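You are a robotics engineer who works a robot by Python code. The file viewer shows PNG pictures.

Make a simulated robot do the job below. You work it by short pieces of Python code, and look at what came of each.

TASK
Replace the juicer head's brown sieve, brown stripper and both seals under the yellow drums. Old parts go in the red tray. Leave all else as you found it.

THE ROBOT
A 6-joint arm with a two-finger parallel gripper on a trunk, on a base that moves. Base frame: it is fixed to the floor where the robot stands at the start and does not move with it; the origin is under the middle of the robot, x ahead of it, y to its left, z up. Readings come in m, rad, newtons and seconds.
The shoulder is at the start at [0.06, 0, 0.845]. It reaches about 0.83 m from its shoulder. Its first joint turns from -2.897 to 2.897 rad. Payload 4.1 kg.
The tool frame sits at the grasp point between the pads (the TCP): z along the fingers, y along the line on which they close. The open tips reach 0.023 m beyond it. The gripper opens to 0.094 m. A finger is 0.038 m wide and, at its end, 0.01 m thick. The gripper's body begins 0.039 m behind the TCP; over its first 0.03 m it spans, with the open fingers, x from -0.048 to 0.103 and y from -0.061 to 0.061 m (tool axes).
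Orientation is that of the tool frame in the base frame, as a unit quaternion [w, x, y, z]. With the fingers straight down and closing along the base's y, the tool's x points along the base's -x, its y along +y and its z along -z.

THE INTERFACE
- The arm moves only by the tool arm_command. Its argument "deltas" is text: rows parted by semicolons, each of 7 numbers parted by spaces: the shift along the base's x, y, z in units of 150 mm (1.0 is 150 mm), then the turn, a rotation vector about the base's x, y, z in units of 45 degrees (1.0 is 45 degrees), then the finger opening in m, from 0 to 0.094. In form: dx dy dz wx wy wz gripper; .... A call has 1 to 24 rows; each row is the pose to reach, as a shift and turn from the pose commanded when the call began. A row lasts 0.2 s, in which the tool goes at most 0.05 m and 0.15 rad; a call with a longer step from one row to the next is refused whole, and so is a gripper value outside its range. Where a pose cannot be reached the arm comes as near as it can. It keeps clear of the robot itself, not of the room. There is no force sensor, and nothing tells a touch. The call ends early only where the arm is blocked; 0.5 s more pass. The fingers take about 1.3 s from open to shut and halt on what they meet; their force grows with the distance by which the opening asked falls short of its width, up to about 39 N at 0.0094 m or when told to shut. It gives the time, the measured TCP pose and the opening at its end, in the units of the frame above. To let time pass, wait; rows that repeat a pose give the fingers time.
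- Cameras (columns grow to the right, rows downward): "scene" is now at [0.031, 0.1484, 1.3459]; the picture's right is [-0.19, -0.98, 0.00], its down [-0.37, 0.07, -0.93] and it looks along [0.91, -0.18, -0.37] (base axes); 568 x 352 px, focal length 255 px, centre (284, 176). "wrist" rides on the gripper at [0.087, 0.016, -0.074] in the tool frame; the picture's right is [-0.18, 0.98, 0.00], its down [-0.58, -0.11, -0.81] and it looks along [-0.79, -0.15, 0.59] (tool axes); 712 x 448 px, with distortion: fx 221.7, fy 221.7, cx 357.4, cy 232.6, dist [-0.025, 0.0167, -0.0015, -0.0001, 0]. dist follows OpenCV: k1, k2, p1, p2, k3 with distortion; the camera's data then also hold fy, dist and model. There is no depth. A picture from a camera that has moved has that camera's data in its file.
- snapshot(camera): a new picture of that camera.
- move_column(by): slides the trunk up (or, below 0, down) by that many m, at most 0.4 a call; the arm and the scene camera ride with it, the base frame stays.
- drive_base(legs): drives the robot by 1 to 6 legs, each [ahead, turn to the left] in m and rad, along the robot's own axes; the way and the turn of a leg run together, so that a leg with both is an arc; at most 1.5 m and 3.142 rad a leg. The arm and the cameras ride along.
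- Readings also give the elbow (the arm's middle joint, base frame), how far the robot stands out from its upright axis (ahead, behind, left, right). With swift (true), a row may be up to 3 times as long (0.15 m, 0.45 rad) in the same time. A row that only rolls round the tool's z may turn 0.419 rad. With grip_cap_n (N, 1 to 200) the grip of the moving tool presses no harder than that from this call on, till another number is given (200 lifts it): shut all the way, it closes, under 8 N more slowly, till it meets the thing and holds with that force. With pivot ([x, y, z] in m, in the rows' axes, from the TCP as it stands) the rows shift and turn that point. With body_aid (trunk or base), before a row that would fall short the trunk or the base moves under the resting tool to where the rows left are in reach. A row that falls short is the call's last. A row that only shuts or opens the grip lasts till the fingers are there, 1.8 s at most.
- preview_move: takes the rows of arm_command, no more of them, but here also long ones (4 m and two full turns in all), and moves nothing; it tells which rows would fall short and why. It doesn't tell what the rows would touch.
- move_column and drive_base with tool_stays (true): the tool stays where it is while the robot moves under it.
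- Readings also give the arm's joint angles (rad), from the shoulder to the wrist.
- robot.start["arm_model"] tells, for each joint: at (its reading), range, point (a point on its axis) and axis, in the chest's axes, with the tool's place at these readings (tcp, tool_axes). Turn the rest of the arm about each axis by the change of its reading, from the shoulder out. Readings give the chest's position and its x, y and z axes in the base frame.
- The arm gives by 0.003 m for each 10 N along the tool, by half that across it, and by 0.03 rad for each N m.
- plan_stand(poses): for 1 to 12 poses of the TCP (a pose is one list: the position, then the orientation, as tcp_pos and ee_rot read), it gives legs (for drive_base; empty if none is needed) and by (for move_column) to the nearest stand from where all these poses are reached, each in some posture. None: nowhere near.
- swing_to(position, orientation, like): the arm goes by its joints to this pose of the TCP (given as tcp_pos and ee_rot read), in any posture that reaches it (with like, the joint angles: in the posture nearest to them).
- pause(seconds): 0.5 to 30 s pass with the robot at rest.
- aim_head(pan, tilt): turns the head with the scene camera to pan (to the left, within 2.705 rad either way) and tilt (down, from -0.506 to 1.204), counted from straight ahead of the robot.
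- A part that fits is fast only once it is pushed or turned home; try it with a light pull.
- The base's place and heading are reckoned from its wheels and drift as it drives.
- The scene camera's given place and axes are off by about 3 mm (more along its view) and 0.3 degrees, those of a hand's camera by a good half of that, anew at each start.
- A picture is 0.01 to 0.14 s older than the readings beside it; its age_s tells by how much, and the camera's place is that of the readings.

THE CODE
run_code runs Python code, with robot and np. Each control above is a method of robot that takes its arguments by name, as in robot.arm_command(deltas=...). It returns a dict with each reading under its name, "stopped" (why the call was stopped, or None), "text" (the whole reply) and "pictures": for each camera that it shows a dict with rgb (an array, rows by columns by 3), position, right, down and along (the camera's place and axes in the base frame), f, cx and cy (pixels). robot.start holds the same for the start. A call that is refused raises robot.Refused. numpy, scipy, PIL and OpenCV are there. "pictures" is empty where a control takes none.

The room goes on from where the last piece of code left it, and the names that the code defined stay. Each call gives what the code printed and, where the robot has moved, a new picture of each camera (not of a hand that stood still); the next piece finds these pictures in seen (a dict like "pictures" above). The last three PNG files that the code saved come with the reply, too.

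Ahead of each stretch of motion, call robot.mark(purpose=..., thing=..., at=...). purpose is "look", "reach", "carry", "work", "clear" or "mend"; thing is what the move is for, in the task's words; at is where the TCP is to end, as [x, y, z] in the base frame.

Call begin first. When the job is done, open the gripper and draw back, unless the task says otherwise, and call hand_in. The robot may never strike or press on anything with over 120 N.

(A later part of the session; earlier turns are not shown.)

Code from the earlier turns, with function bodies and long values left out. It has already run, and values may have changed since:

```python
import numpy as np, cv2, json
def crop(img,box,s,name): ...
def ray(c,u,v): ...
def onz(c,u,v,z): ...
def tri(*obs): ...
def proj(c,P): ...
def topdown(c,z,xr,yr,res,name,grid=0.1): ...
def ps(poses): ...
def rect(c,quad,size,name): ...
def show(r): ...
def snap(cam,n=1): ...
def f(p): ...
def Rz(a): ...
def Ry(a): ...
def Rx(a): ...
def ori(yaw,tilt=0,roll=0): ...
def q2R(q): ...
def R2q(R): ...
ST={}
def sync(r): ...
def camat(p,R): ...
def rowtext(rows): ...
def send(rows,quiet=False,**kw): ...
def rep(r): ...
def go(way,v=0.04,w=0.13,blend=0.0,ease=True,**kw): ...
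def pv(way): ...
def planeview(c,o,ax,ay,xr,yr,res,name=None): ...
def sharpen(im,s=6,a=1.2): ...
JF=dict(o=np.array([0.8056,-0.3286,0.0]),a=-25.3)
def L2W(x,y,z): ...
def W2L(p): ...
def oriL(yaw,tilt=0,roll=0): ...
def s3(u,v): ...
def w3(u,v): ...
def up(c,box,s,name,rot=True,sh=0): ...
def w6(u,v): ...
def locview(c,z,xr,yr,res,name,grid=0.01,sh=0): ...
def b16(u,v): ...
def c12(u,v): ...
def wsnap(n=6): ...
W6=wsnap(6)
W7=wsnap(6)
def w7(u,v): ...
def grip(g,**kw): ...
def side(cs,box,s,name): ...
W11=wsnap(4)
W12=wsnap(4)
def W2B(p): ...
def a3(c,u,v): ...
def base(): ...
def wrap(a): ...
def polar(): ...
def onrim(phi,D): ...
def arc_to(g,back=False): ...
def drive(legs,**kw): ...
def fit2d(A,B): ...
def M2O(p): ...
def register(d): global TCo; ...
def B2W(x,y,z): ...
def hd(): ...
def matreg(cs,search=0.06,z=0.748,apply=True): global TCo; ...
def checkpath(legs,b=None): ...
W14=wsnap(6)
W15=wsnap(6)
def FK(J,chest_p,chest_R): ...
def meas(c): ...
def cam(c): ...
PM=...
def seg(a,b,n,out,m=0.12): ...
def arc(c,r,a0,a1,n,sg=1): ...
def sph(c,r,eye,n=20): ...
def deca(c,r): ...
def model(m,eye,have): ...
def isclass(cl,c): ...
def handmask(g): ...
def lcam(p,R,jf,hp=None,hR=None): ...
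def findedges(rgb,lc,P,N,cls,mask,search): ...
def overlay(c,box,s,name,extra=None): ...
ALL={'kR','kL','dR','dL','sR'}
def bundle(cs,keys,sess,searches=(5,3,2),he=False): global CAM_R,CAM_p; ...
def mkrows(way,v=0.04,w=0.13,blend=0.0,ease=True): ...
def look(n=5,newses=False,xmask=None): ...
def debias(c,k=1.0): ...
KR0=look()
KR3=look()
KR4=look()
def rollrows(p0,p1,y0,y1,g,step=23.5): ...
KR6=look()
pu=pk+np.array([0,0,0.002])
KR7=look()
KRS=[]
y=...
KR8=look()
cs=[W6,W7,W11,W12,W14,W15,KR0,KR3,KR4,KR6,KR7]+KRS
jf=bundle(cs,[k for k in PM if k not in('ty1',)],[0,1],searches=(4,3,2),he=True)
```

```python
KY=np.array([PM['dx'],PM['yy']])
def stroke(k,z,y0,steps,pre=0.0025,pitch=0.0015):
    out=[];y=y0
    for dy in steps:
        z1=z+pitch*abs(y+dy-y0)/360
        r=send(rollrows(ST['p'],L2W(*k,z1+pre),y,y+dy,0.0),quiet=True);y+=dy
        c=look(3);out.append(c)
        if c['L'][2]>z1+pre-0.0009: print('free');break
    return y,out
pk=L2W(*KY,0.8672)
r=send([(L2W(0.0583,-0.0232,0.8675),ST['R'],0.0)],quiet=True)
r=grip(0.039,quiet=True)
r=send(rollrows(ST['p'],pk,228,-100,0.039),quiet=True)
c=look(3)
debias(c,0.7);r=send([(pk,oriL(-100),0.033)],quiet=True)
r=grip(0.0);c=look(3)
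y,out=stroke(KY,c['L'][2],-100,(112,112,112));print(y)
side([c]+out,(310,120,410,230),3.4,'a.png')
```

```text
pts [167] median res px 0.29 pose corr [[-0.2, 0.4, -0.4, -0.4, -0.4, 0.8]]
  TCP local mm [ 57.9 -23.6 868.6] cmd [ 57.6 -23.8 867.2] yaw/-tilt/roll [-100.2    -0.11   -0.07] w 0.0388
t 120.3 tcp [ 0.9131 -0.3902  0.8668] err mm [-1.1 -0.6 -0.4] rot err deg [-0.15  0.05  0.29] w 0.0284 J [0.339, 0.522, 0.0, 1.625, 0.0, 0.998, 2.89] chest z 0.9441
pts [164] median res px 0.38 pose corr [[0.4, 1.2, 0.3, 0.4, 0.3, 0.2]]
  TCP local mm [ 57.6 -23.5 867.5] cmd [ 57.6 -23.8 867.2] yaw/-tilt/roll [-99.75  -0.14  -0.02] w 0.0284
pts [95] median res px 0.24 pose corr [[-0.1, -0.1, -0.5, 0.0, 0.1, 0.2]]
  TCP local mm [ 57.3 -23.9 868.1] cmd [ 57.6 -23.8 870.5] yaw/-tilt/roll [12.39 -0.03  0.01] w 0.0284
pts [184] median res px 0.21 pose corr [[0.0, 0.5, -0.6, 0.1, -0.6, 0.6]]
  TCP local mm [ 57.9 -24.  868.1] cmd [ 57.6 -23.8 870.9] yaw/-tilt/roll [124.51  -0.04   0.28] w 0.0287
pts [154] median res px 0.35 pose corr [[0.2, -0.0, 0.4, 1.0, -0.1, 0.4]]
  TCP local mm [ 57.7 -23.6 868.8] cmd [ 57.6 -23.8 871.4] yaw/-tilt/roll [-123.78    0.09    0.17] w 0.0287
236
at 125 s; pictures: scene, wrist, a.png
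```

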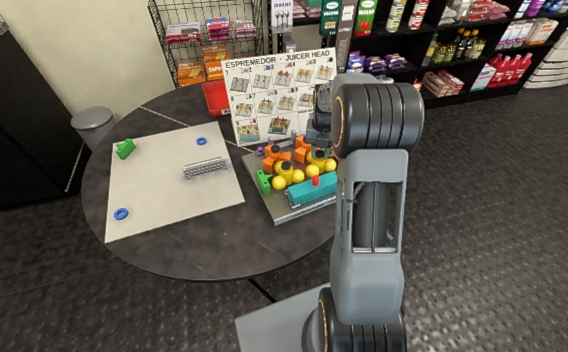

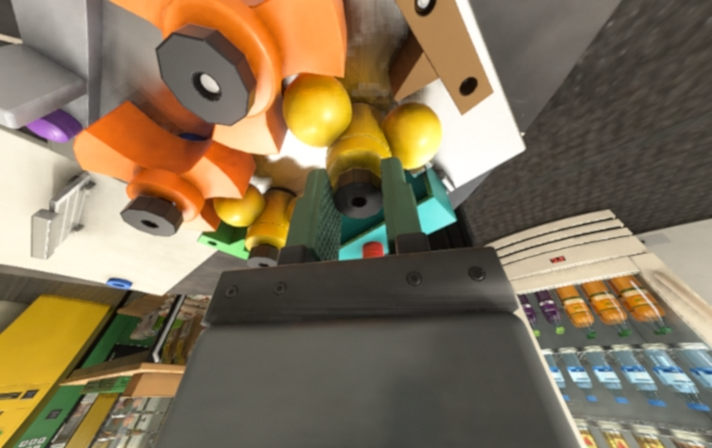

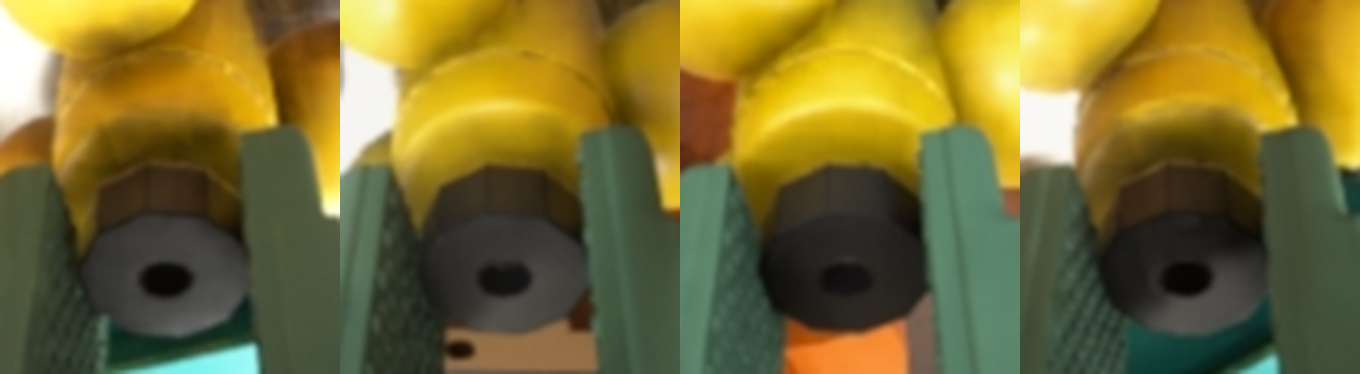

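```python
def unscrew_stroke(k,z,pre=0.0025,y0=-100,y1=236):
    pk=L2W(*k,z)
    send([(pk,ST['R'],0.0),(pk,ST['R'],0.039)]+rollrows(pk,pk,y1,y0,0.039)+[(pk,oriL(y0),0.039),(pk,oriL(y0),0.0)],quiet=True)
    c0=look(3);z0=c0['L'][2]
    send(rollrows(L2W(*k,z0+pre*0.6),L2W(*k,z0+0.0013+pre),y0,y1,0.0),quiet=True)
    c1=look(3);print('rise mm',round((c1['L'][2]-z0)*1000,1))
    return c0,c1,c1['L'][2]-z0>0.0013+pre-0.0012
z=0.8688;n=0;res=[]
for i in range(2):
    c0,c1,free=unscrew_stroke(KY,z-0.0003);z=c1['L'][2];res+=[c0,c1]
    if free: break
print(i,free)
side(res,(310,120,410,230),3.4,'a.png')
```

```text
pts [171] median res px 0.31 pose corr [[-0.5, 0.2, -0.1, -0.1, -0.2, 0.4]]
  TCP local mm [ 57.5 -24.4 867.7] cmd [ 57.6 -23.8 868.5] yaw/-tilt/roll [-99.55  -0.08  -0.11] w 0.0282
pts [149] median res px 0.34 pose corr [[-0.7, 0.6, 0.3, 0.6, -0.3, 0.4]]
  TCP local mm [ 57.3 -24.3 868.9] cmd [ 57.6 -23.8 871.5] yaw/-tilt/roll [-123.5     0.03    0.01] w 0.0277
rise mm 1.2
pts [170] median res px 0.29 pose corr [[-0.3, -0.1, -0.3, -0.1, 0.3, 0.5]]
  TCP local mm [ 57.4 -24.3 866.8] cmd [ 57.6 -23.8 868.6] yaw/-tilt/roll [-99.63  -0.09   0.01] w 0.0281
pts [153] median res px 0.32 pose corr [[0.4, -0.4, 0.2, 0.4, -0.4, -0.4]]
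  TCP local mm [ 57.5 -24.3 869.6] cmd [ 57.6 -23.8 870.6] yaw/-tilt/roll [-123.82    0.04    0.24] w 0.028
rise mm 2.8
1 True
at 142 s; pictures: scene, wrist, a.png
```

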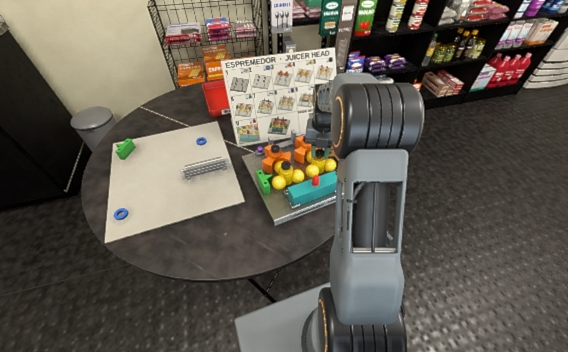

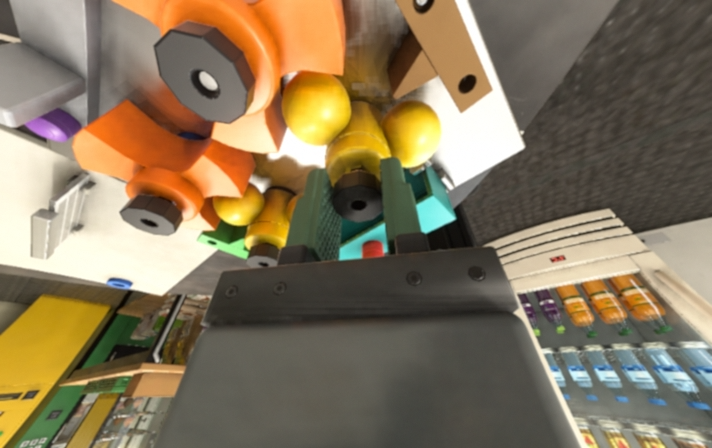

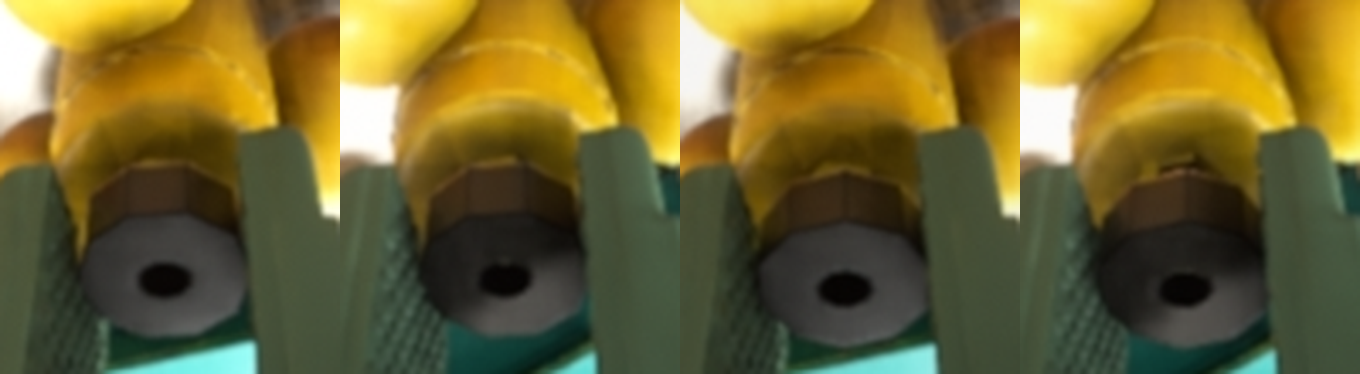

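```python
r=go([(L2W(*KY,0.8745),None,0.0)],v=0.002,ease=False)
c=look(3)
if c['L'][2]>0.872:
    robot.mark(purpose="carry", thing="black knob of the right yellow drum", at=list(L2W(*KY,0.90)))
    r=go([(L2W(*KY,0.895),None,0.0)],v=0.007)
    KR9=look(5);up(KR9,(280,60,440,250),6,'a.png')
```

```text
t 142.6 tcp [ 0.9148 -0.3899  0.8727] err mm [ 0.6 -0.3 -1.8] rot err deg [-0.22 -0.06  0.05] w 0.028 J [0.337, 0.511, 0.0, 1.623, -0.005, 1.009, -2.967] chest z 0.9441
pts [160] median res px 0.27 pose corr [[-0.7, -0.1, -0.3, 0.3, -0.2, -0.1]]
  TCP local mm [ 57.5 -24.2 872.8] cmd [ 57.6 -23.8 874.5] yaw/-tilt/roll [-123.91   -0.04    0.22] w 0.028
t 143.8 tcp [ 0.9138 -0.3887  0.8943] err mm [-0.4  0.9 -0.7] rot err deg [-0.11 -0.03  0.05] w 0.028 J [0.337, 0.485, 0.0, 1.593, -0.005, 1.063, -2.967] chest z 0.9441
pts [164] median res px 0.27 pose corr [[0.2, 0.1, 0.0, 0.3, -0.6, 0.6]]
  TCP local mm [ 57.9 -23.1 894.1] cmd [ 57.6 -23.8 895. ] yaw/-tilt/roll [-123.94    0.02    0.19] w 0.028
at 144 s; pictures: scene, wrist, a.png
```

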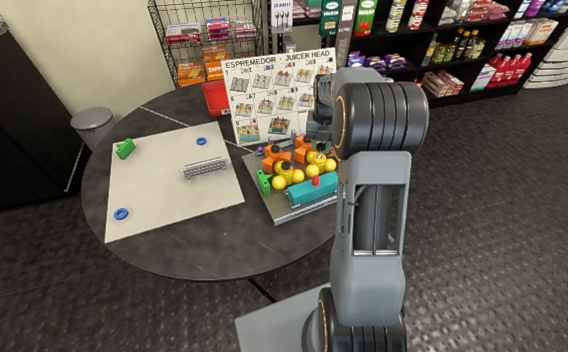

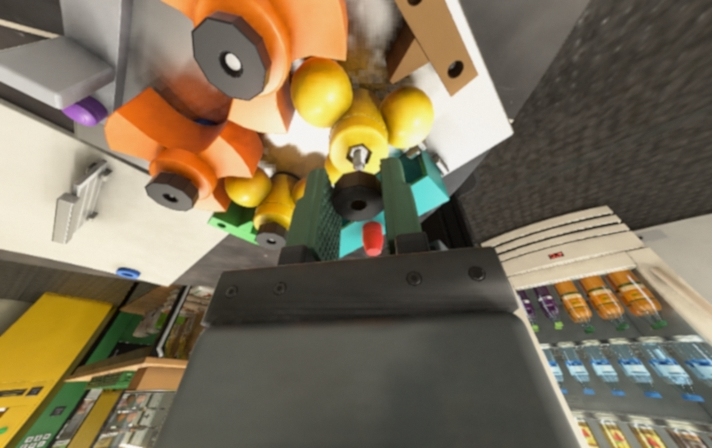

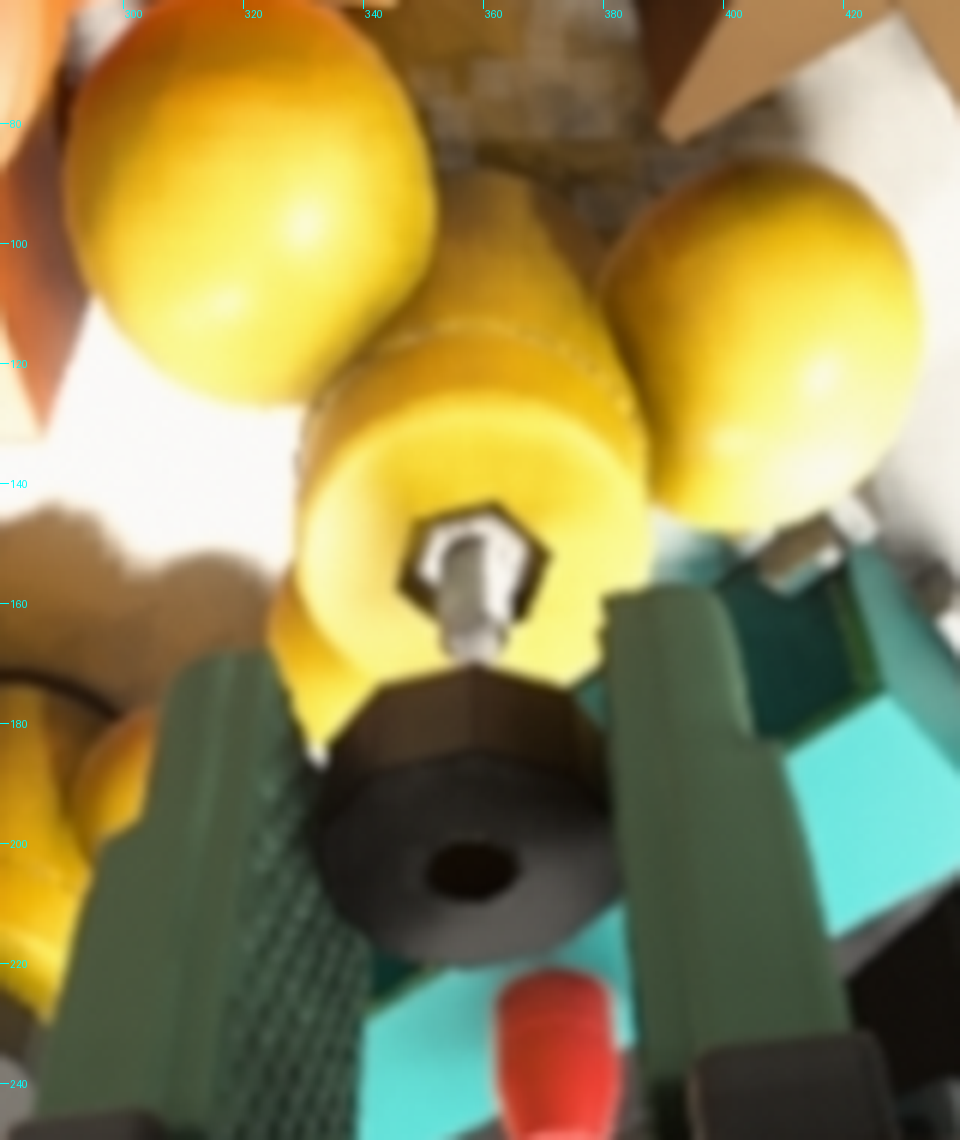

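```python
PK={'kR':(-0.25,0.035),'kL':(-0.32,0.04),'dR':(-0.25,-0.10),'dL':(-0.375,-0.09)}
robot.mark(purpose="carry", thing="black knob of the right yellow drum", at=list(L2W(*PK['kR'],0.772)))
way=[(L2W(0.04,-0.024,0.925),oriL(222),0.0),(L2W(-0.20,0.02,0.925),oriL(115),0.0),(L2W(*PK['kR'],0.86),oriL(90),0.0),(L2W(*PK['kR'],0.80),oriL(90),0.0)]
pv([(p,R) for p,R,g in way]+[(L2W(*PK['kR'],0.77),oriL(90))])
r=go(way,w=0.26,blend=0.03,swift=True)
Wk=wsnap(4);Wk['JF']=dict(JF)
up(Wk,(130,0,600,270),3,'a.png')
```

```text
every row is in reach
t 147.1 tcp [ 0.663  -0.2033  0.7997] err mm [ 0.3 -0.3 -0.3] rot err deg [-0.06  0.1   0.2 ] w 0.028 J [-0.293, 0.705, 0.0, 1.539, 0.002, 0.901, 0.204] chest z 0.9441
at 147 s; pictures: scene, wrist, a.png
```

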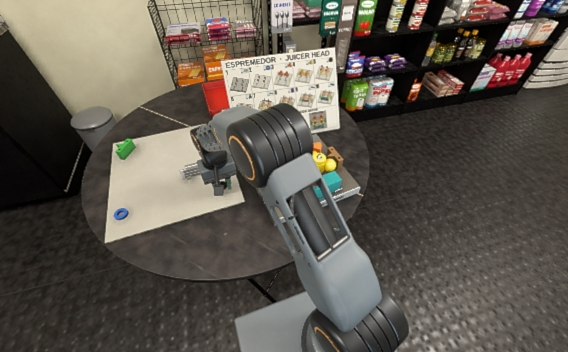

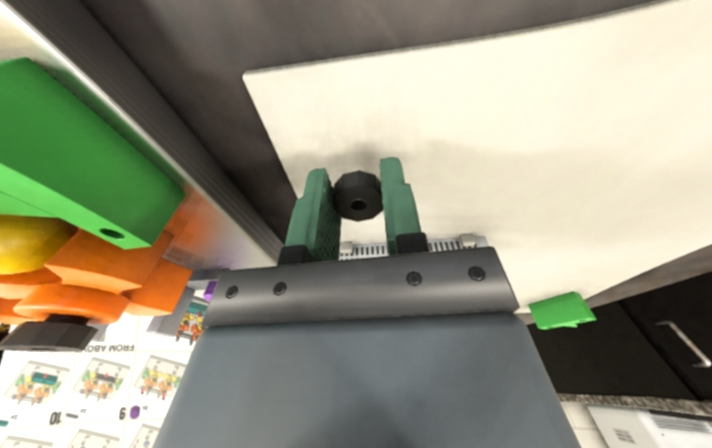

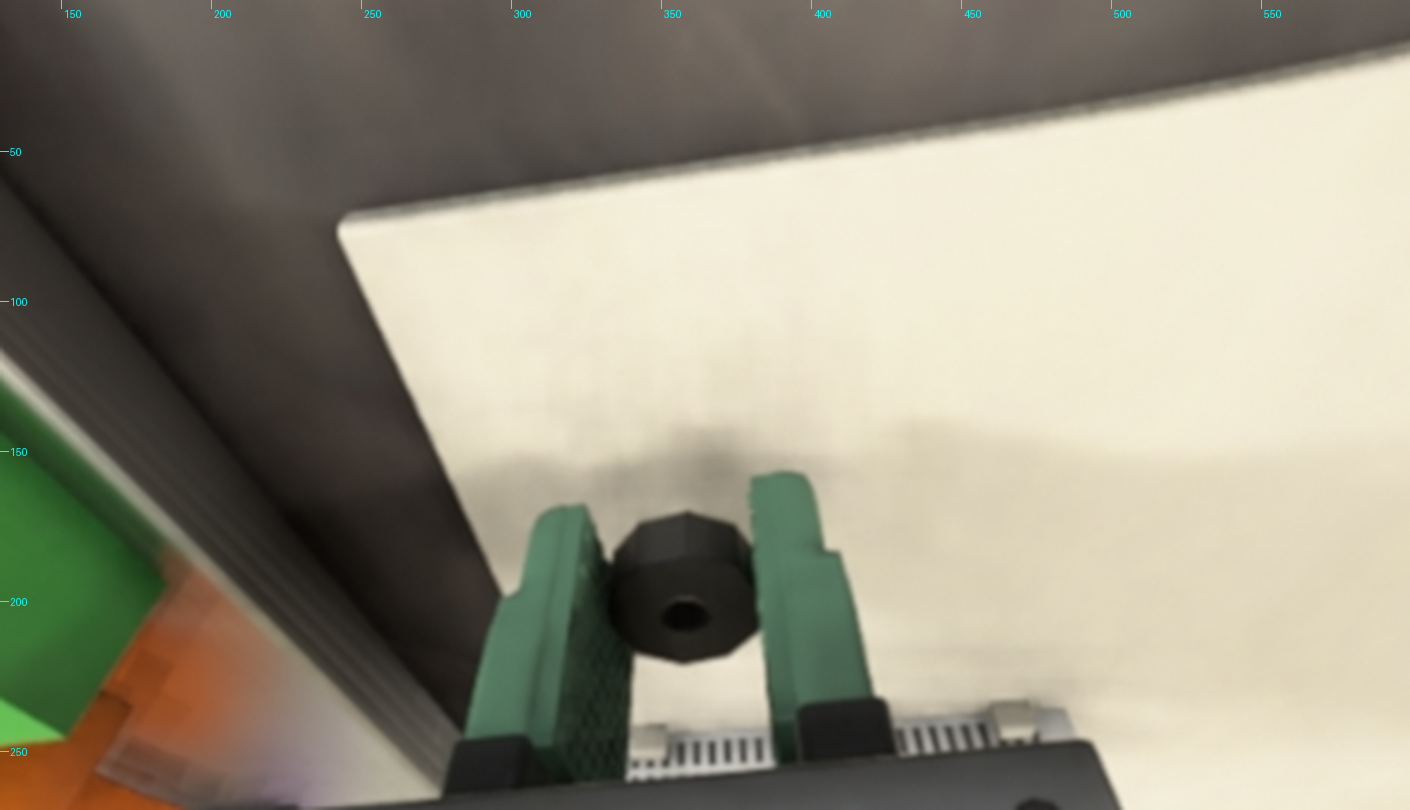

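```python
r=go([(L2W(*PK['kR'],0.7725),None,0.0)],v=0.007)
Wk2=wsnap(4);Wk2['JF']=dict(JF)
up(Wk2,(130,0,600,270),3,'a.png')
def corner(c,u,v,w=4):
    g=cv2.cvtColor(c['rgb'],cv2.COLOR_RGB2GRAY);p=np.float32([[[u,v]]]);cv2.cornerSubPix(g,p,(w,w),(-1,-1),(3,50,1e-3));return p[0,0]
print(corner(Wk,243,75),[W2L(onz(cam(Wk),242.5,76,z)) for z in (0.744,0.748,0.752)])
print(proj(cam(Wk2),np.array([onz(cam(Wk),242.5,76,z) for z in (0.744,0.748,0.752)])))
```

```text
t 148.3 tcp [ 0.6613 -0.2031  0.7741] err mm [-1.4 -0.1  1.6] rot err deg [0.04 0.16 0.2 ] w 0.028 J [-0.293, 0.75, 0.0, 1.546, 0.002, 0.845, 0.204] chest z 0.9443
[241.78    75.3622] [array([-0.2001, -0.0218,  0.744 ]), array([-0.2021, -0.0228,  0.748 ]), array([-0.2041, -0.0237,  0.752 ])]
[[224.4058 101.3582]
 [223.769  102.279 ]
 [223.0847 103.2684]]
at 148 s; pictures: scene, wrist, a.png
```

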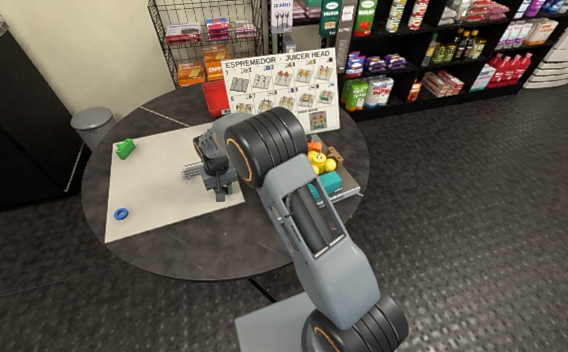

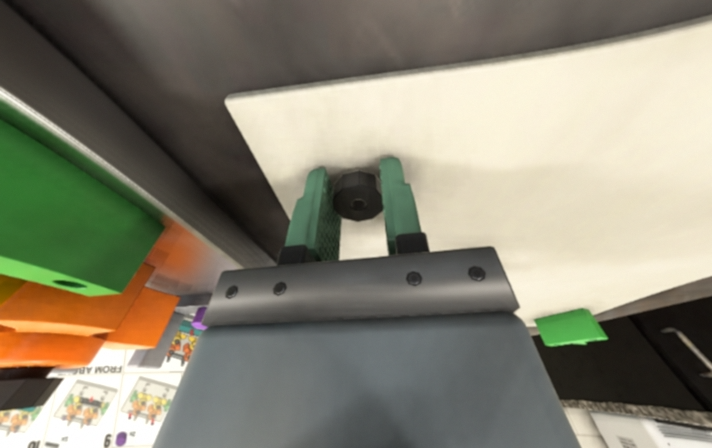

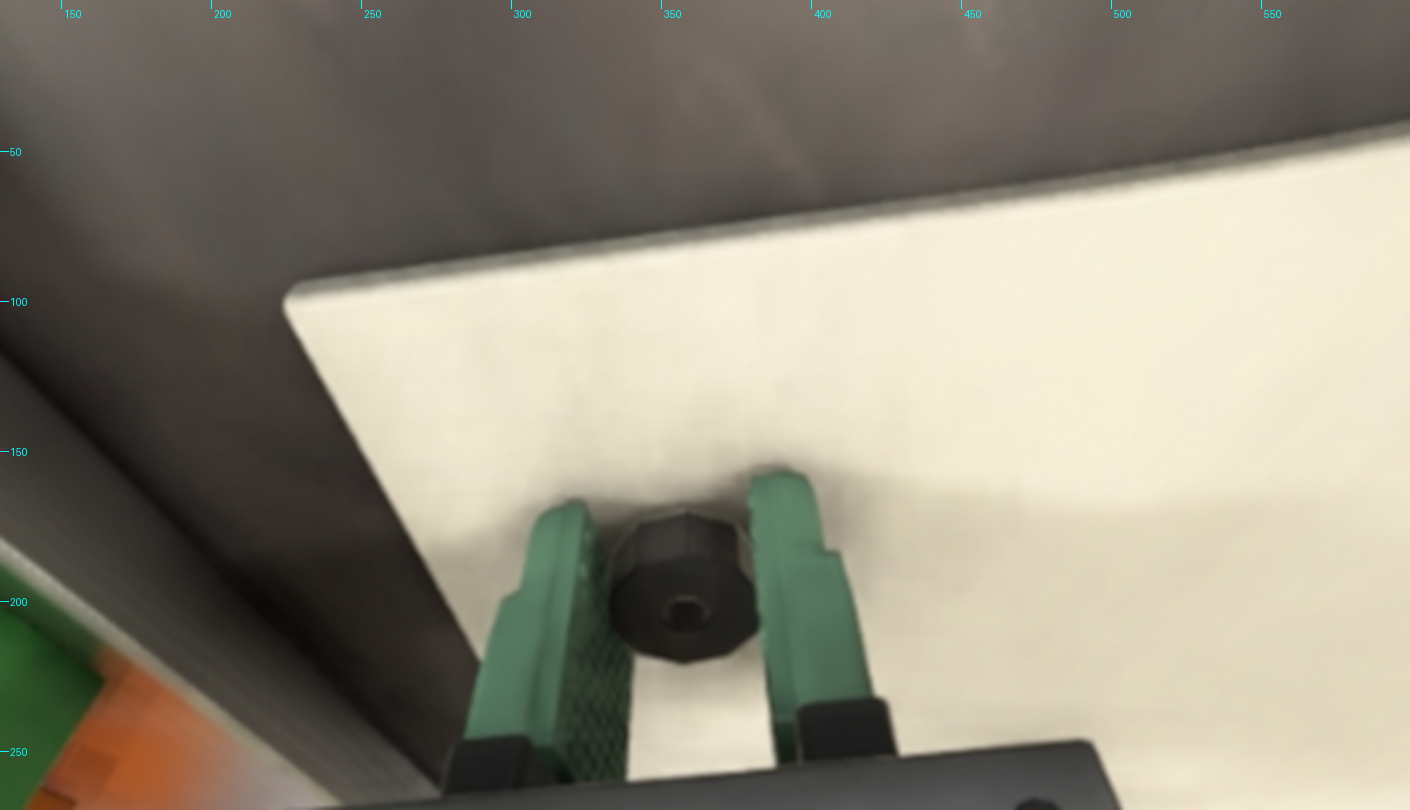

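```python
def yawmid(p):
    b=base();sh=b[:2]+0.06*np.array([np.cos(b[2]),np.sin(b[2])]);d=np.array(p)[:2]-sh
    return np.degrees(np.arctan2(d[1],d[0]))-JF['a']
robot.mark(purpose="clear", thing="black knob of the right yellow drum", at=list(L2W(*PK['kR'],0.83)))
r=send([(L2W(*PK['kR'],0.7738),ST['R'],0.0),(L2W(*PK['kR'],0.7738),ST['R'],0.04)],quiet=True)
Wk3=wsnap(3);Wk3['JF']=dict(JF)
KL=np.array([-PM['dx'],PM['yy']]);ym=yawmid(L2W(*KL,0));print(ym)
YL0,YL1=ym-168,ym+168
robot.mark(purpose="reach", thing="black knob of the left yellow drum", at=list(L2W(*KL,0.8655)))
way=[(L2W(*PK['kR'],0.83),oriL(88),0.04),(L2W(-0.22,0.02,0.915),oriL(55),0.04),(L2W(-0.09,-0.02,0.925),oriL(-45),0.04),(L2W(*KL,0.91),oriL(YL0+8),0.04),(L2W(*KL,0.885),oriL(YL0),0.04)]
r=go(way,w=0.26,blend=0.025,swift=True)
c=look(4);side([Wk2,Wk3],(290,130,430,250),4,'a.png')
```

```text
79.5382226769668
t 152.8 tcp [ 0.8108 -0.3409  0.8859] err mm [ 0.4 -1.4  0.9] rot err deg [0.13 0.22 0.41] w 0.0402 J [0.11, 0.389, 0.0, 1.772, 0.005, 0.981, 2.911] chest z 0.9441
pts [197] median res px 0.31 pose corr [[-0.2, -0.4, -0.2, -0.2, 0.4, 0.1]]
  TCP local mm [-55.7 -25.4 885.6] cmd [-57.6 -23.8 885. ] yaw/-tilt/roll [-88.     0.06  -0.22] w 0.0402
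at 153 s; pictures: scene, wrist, a.png
```

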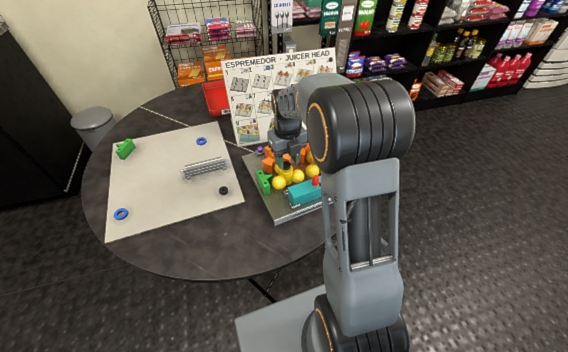

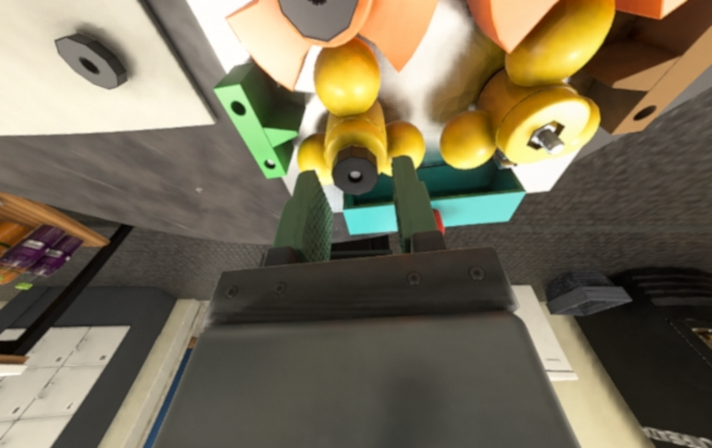

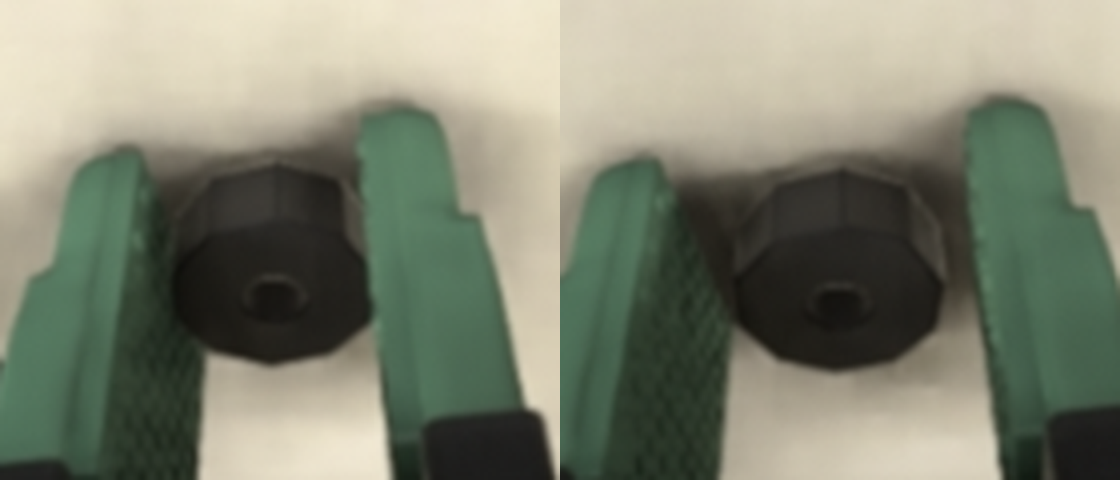

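```python
debias(c,0.6)
r=go([(L2W(*KL,0.8657),oriL(YL0),0.036)],v=0.006)
c=look(3)
if np.linalg.norm((c['L']-[*KL,0.8657])[:2])>0.0009:
    debias(c,0.8);send([(L2W(*KL,0.8657),oriL(YL0),0.032)],quiet=True)
r=grip(0.0,quiet=True);KL0=look(3)
HAVE=ALL-{'kR','kL'}
robot.mark(purpose="work", thing="black knob of the left yellow drum", at=list(L2W(*KL,0.870)))
z0=KL0['L'][2];cmdz=W2L(ST['p'])[2]
rows=[(L2W(*KL,cmdz),oriL(YL0+8),0.0)]+rollrows(L2W(*KL,cmdz),L2W(*KL,cmdz+0.002),YL0+8,YL1,0.0)
r=send(rows);KL1=look(3)
side([KL0,KL1],(290,90,430,250),4.5,'a.png')
```

```text
t 154.0 tcp [ 0.8093 -0.3381  0.8658] err mm [-1.1  1.4  0.1] rot err deg [-0.29 -0.19 -0.16] w 0.0359 J [0.101, 0.426, 0.0, 1.782, -0.005, 0.934, 2.936] chest z 0.9441
pts [169] median res px 0.30 pose corr [[0.3, -0.4, -0.8, 0.4, -0.1, 0.8]]
  TCP local mm [-57.8 -23.1 865.4] cmd [-57.6 -23.8 865.7] yaw/-tilt/roll [-88.51  -0.15   0.26] w 0.0359
pts [165] median res px 0.32 pose corr [[0.3, -0.4, -0.8, 0.5, -0.1, 0.8]]
  TCP local mm [-57.8 -23.1 865.3] cmd [-57.6 -23.8 865.7] yaw/-tilt/roll [-88.51  -0.14   0.25] w 0.0286
t 158.2 tcp [ 0.8108 -0.3377  0.8662] err mm [ 0.4  1.8 -1.5] rot err deg [-0.17 -0.19  0.08] w 0.0286 J [0.101, 0.424, 0.0, 1.78, -0.007, 0.937, -2.932] chest z 0.9441
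pts [116] median res px 0.39 pose corr [[0.4, -0.4, -0.2, 0.3, -0.5, 0.6]]
  TCP local mm [-57.3 -23.2 866.8] cmd [-57.6 -23.8 867.7] yaw/-tilt/roll [-112.32    0.07    0.29] w 0.0286
at 158 s; pictures: scene, wrist, a.png
```

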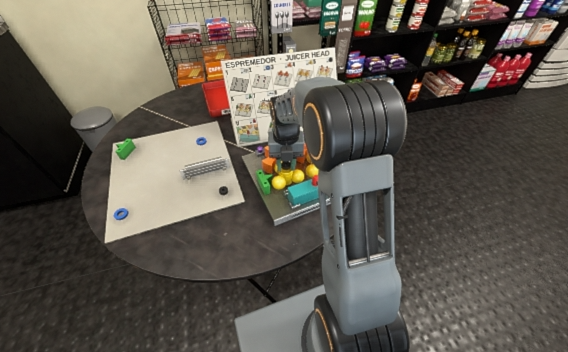

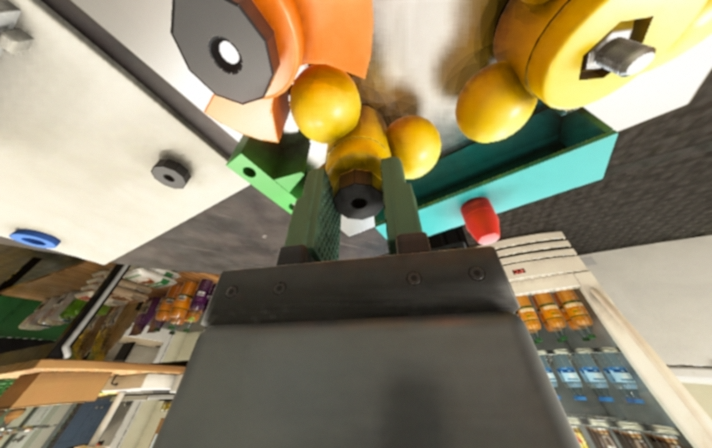

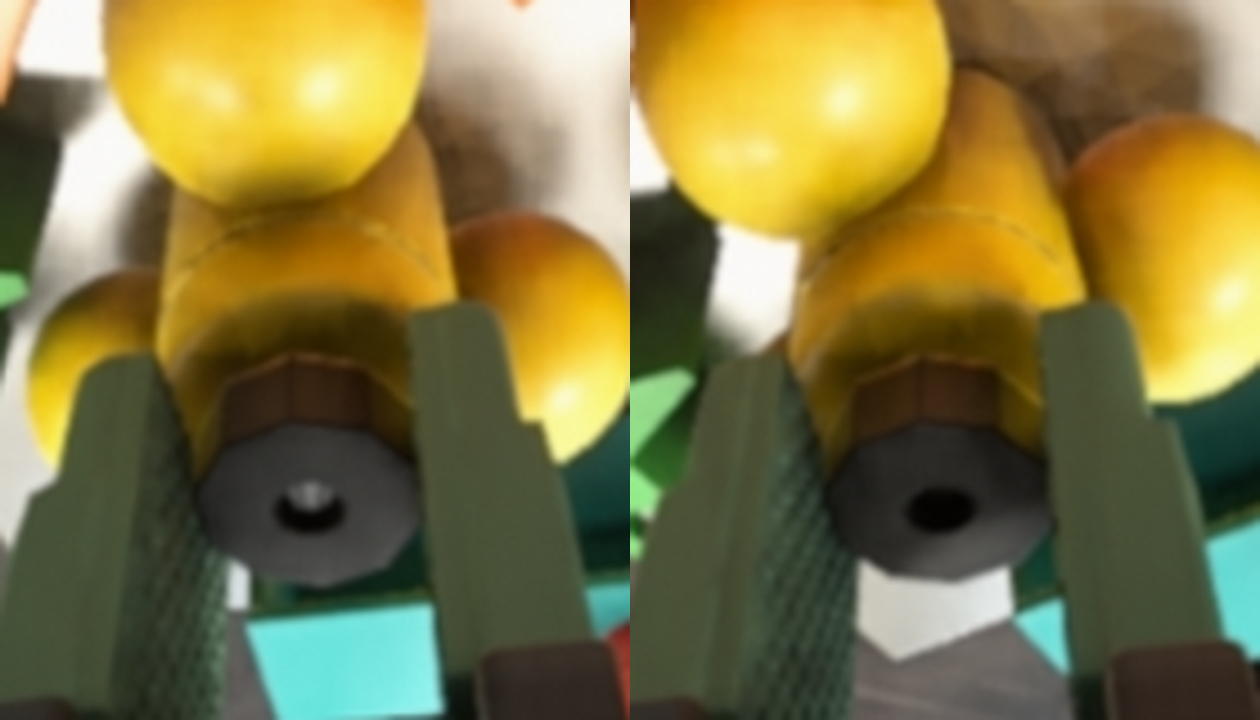

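```python
def rewind(k,z,ya_,yb_,g=0.039):
    pk=L2W(*k,z)
    return send([(pk,ST['R'],g)]+rollrows(pk,pk,ya_,yb_,g)+[(pk,oriL(yb_),0.0)],quiet=True)
res=[]
for i in range(2):
    z=0.8668+0.0005*i
    rewind(KL,z,YL1,YL0);c0=look(3)
    send(rollrows(L2W(*KL,z),L2W(*KL,z+0.002),YL0,YL1,0.0),quiet=True);c1=look(3);res+=[c1]
rewind(KL,0.8685,YL1,YL0);c0=look(3);res+=[c0]
z0=c0['L'][2];y=YL0
for dy in (117,110,109):
    send(rollrows(L2W(*KL,0.871),L2W(*KL,0.8735),y,y+dy,0.0),quiet=True);y+=dy;c1=look(3)
    print('turned',y-YL0,'rise',round((c1['L'][2]-z0)*1000,1))
    if c1['L'][2]-z0>0.0025: break
res+=[c1];side(res,(310,120,410,230),3.4,'a.png')
```

```text
pts [152] median res px 0.25 pose corr [[1.2, 0.5, -0.1, 0.5, 0.1, 0.9]]
  TCP local mm [-57.8 -22.4 865.5] cmd [-57.6 -23.8 866.8] yaw/-tilt/roll [-88.47  -0.29   0.22] w 0.0271
pts [116] median res px 0.28 pose corr [[1.1, -0.4, -0.0, 0.0, -0.3, -0.1]]
  TCP local mm [-57.1 -22.5 866.9] cmd [-57.6 -23.8 868.8] yaw/-tilt/roll [-112.62    0.16    0.03] w 0.027
pts [158] median res px 0.22 pose corr [[0.8, 0.7, -0.1, -0.2, 0.4, -0.1]]
  TCP local mm [-57.7 -23.4 866.5] cmd [-57.6 -23.8 867.3] yaw/-tilt/roll [-88.55   0.1    0.05] w 0.0285
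pts [119] median res px 0.30 pose corr [[0.8, -0.1, 0.0, 0.5, -0.3, 0.1]]
  TCP local mm [-57.5 -23.3 867.9] cmd [-57.6 -23.8 869.3] yaw/-tilt/roll [-112.37    0.03    0.21] w 0.0284
pts [154] median res px 0.28 pose corr [[0.9, 0.1, -1.1, 0.4, 0.0, 0.5]]
  TCP local mm [-57.7 -23.3 867.1] cmd [-57.6 -23.8 868.5] yaw/-tilt/roll [-88.65  -0.18   0.  ] w 0.0282
Traceback (most recent call last):
  File "code59", line 13, in <module>
    send(rollrows(L2W(*KL,0.871),L2W(*KL,0.8735),y,y+dy,0.0),quiet=True);y+=dy;c1=look(3)
    ~~~~^^^^^^^^^^^^^^^^^^^^^^^^^^^^^^^^^^^^^^^^^^^^^^^^^^^^^^^^^^^^^^^^
  File "code11", line 63, in send
    r=robot.arm_command(deltas=rowtext(part),**kw)
Refused: row 1 steps farther than a row can; nothing moved
at 179 s; pictures: scene, wrist
```

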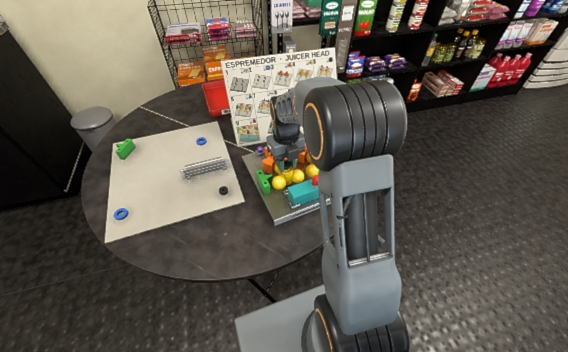

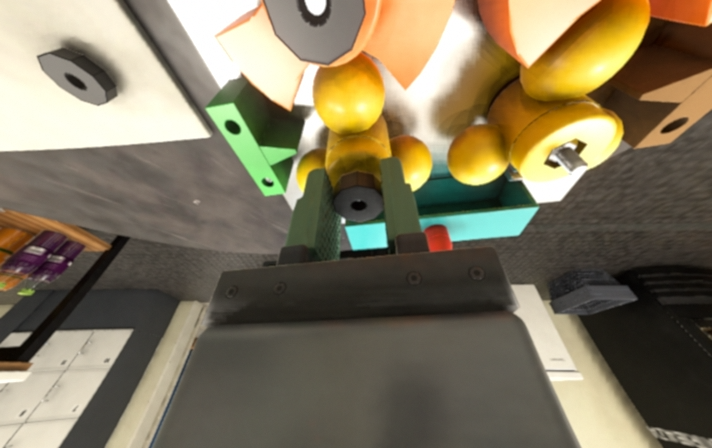

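```python
y=YL0
for dy in (117,110,109):
    send(rollrows(ST['p'].copy(),L2W(*KL,0.8725),y,y+dy,0.0),quiet=True);y+=dy;c1=look(3)
    print('turned',y-YL0,'rise',round((c1['L'][2]-z0)*1000,1))
    if c1['L'][2]-z0>0.0025: break
res+=[c1];side(res,(310,120,410,230),3.4,'a.png')
```

```text
pts [140] median res px 0.24 pose corr [[1.6, -0.9, 0.6, -0.1, 0.1, -0.8]]
  TCP local mm [-58.  -23.4 871.9] cmd [-57.6 -23.8 872.5] yaw/-tilt/roll [28.92  0.05  0.17] w 0.0282
turned 117.0 rise 4.7
at 181 s; pictures: scene, wrist, a.png
```

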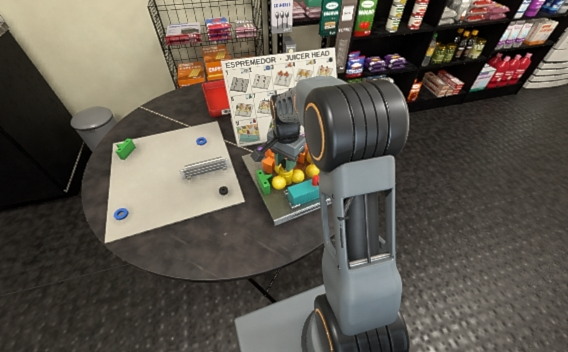

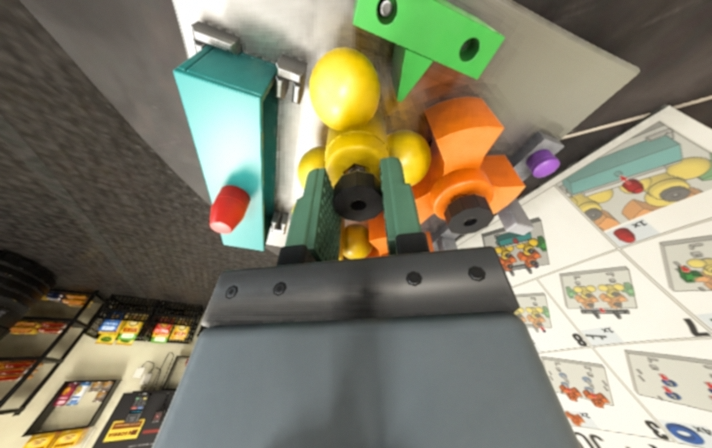

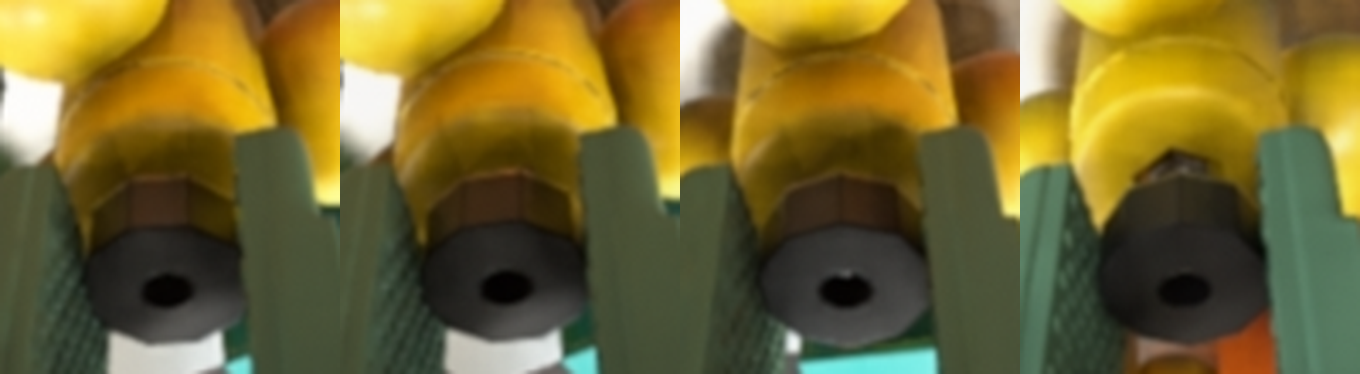

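```python
robot.mark(purpose="carry", thing="black knob of the left yellow drum", at=list(L2W(*PK['kL'],0.7745)))
r=go([(L2W(*KL,0.888),None,0.0)],v=0.008,ease=False,quiet=True)
way=[(L2W(-0.07,-0.02,0.92),oriL(y+8),0.0),(L2W(-0.27,0.03,0.905),oriL(82),0.0),(L2W(*PK['kL'],0.85),oriL(90),0.0),(L2W(*PK['kL'],0.785),oriL(90),0.0)]
r=go(way,w=0.14,blend=0.03)
r=go([(L2W(*PK['kL'],0.7745),None,0.0)],v=0.005)
Wk4=wsnap(3)
robot.mark(purpose="clear", thing="black knob of the left yellow drum", at=list(L2W(*PK['kL'],0.83)))
r=grip(0.04,quiet=True)
Wk5=wsnap(3);Wk5['JF']=dict(JF)
robot.mark(purpose="reach", thing="left yellow drum", at=list(L2W(*KL,0.85)))
way=[(L2W(*PK['kL'],0.83),oriL(92),0.045),(L2W(-0.26,0.03,0.91),oriL(120),0.056),(L2W(-0.08,-0.02,0.925),oriL(174),0.056),(L2W(*KL,0.885),oriL(180),0.056)]
r=go(way,w=0.2,blend=0.03,swift=True)
c=look(4);side([Wk4,Wk5],(290,130,430,250),4,'a.png');overlay(c,(150,0,560,270),3,'b.png')
```

```text
t 184.7 tcp [ 0.6009 -0.1666  0.7831] err mm [-1.   1.4 -1.9] rot err deg [ 0.23  0.28 -0.21] w 0.0282 J [-0.419, 0.803, 0.0, 1.421, 0.007, 0.918, 0.333] chest z 0.9441
t 185.8 tcp [ 0.6005 -0.1671  0.7744] err mm [-1.4  0.9 -0.1] rot err deg [ 0.23  0.28 -0.21] w 0.0282 J [-0.421, 0.819, 0.0, 1.417, 0.005, 0.902, 0.335] chest z 0.9443
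t 189.6 tcp [ 0.8092 -0.3393  0.8846] err mm [-1.2  0.2 -0.4] rot err deg [ 0.05  0.22 -0.1 ] w 0.0558 J [0.103, 0.394, 0.0, 1.768, 0.005, 0.981, -1.759] chest z 0.9441
pts [137] median res px 0.24 pose corr [[0.6, -0.3, -0.3, 0.0, -0.0, 0.3]]
  TCP local mm [-58.3 -24.4 884. ] cmd [-57.6 -23.8 885. ] yaw/-tilt/roll [179.96  -0.24   0.14] w 0.0558
at 190 s; pictures: scene, wrist, a.png, b.png
```

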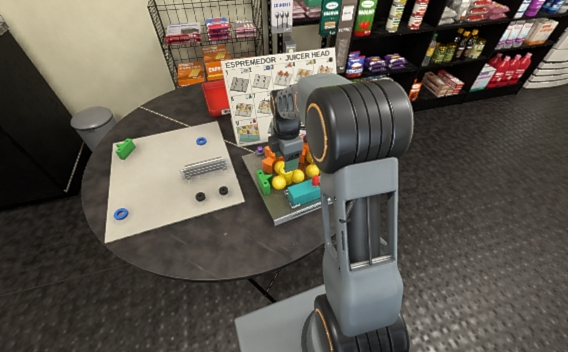

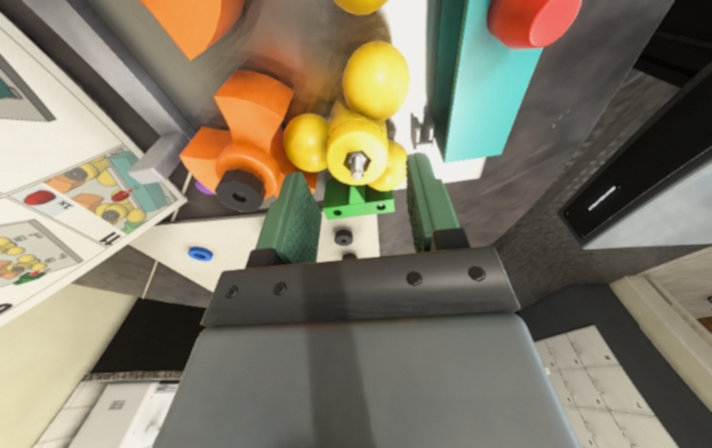

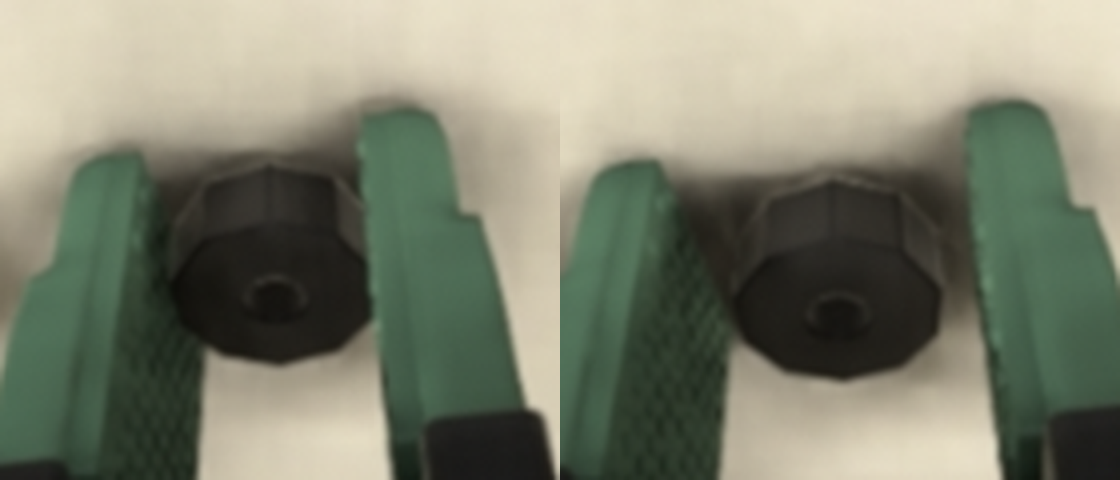

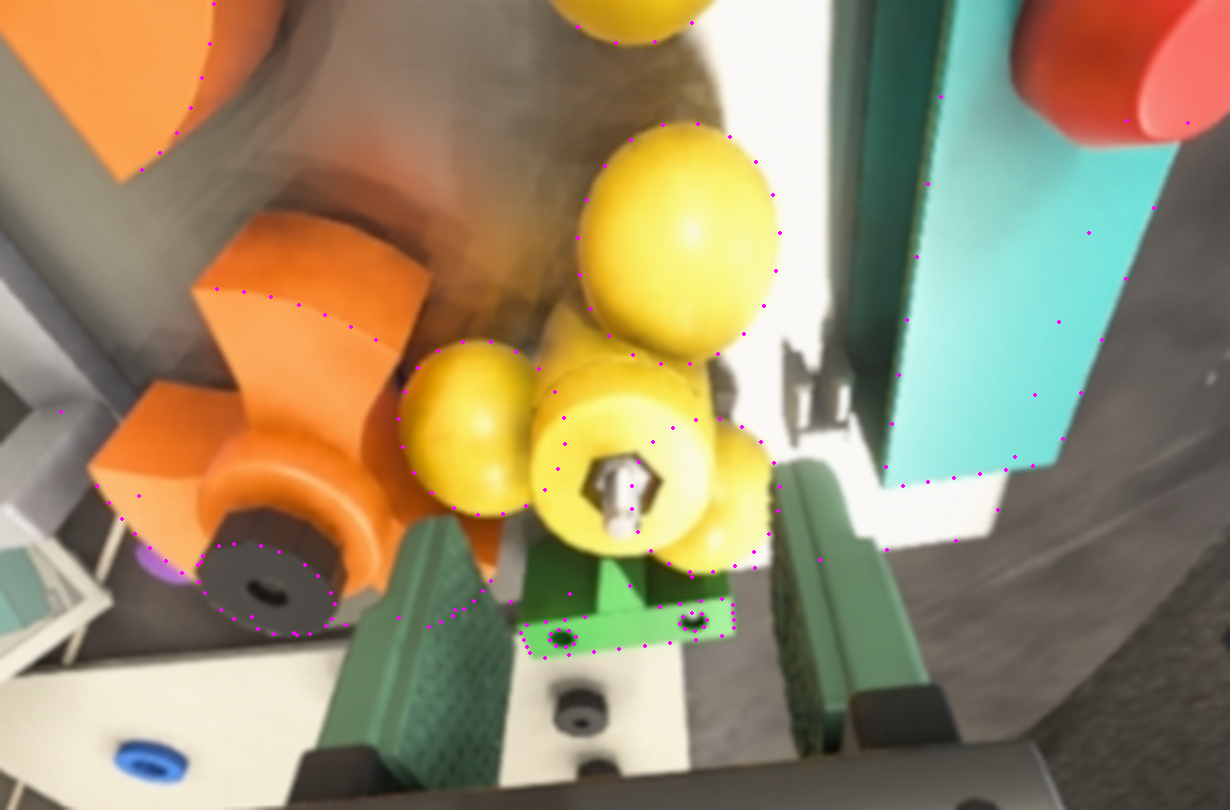

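```python
debias(c,0.6)
r=go([(L2W(*KL,0.8505),oriL(180),0.05)],v=0.008)
r=grip(0.0,quiet=True);DL0=look(4)
robot.mark(purpose="work", thing="left yellow drum", at=list(L2W(*KL,0.857)))
r=go([(L2W(*KL,0.857),None,0.0)],v=0.0025,ease=False)
HAVE-={'dL'};DL1=look(4)
side([DL0,DL1],(260,50,440,260),3.7,'a.png')
```

```text
t 191.6 tcp [ 0.8102 -0.3373  0.8496] err mm [-0.2  2.2 -0.9] rot err deg [-0.22  0.05 -0.1 ] w 0.0504 J [0.101, 0.457, 0.0, 1.787, -0.002, 0.902, -1.752] chest z 0.9441
pts [114] median res px 0.30 pose corr [[1.0, -0.4, -0.6, 0.1, -0.4, 0.4]]
  TCP local mm [-58.1 -23.2 850. ] cmd [-57.6 -23.8 850.5] yaw/-tilt/roll [179.93   0.09   0.44] w 0.0395
t 193.6 tcp [ 0.8086 -0.3387  0.8549] err mm [-1.8  0.8 -2.1] rot err deg [-0.42  0.21 -0.1 ] w 0.0395 J [0.101, 0.447, 0.0, 1.785, -0.003, 0.918, -1.752] chest z 0.9441
pts [93] median res px 0.23 pose corr [[0.8, -0.7, 0.0, -0.1, -0.4, 0.3]]
  TCP local mm [-58.1 -23.2 855.4] cmd [-57.6 -23.8 857. ] yaw/-tilt/roll [179.98   0.11   0.49] w 0.0395
at 194 s; pictures: scene, wrist, a.png
```

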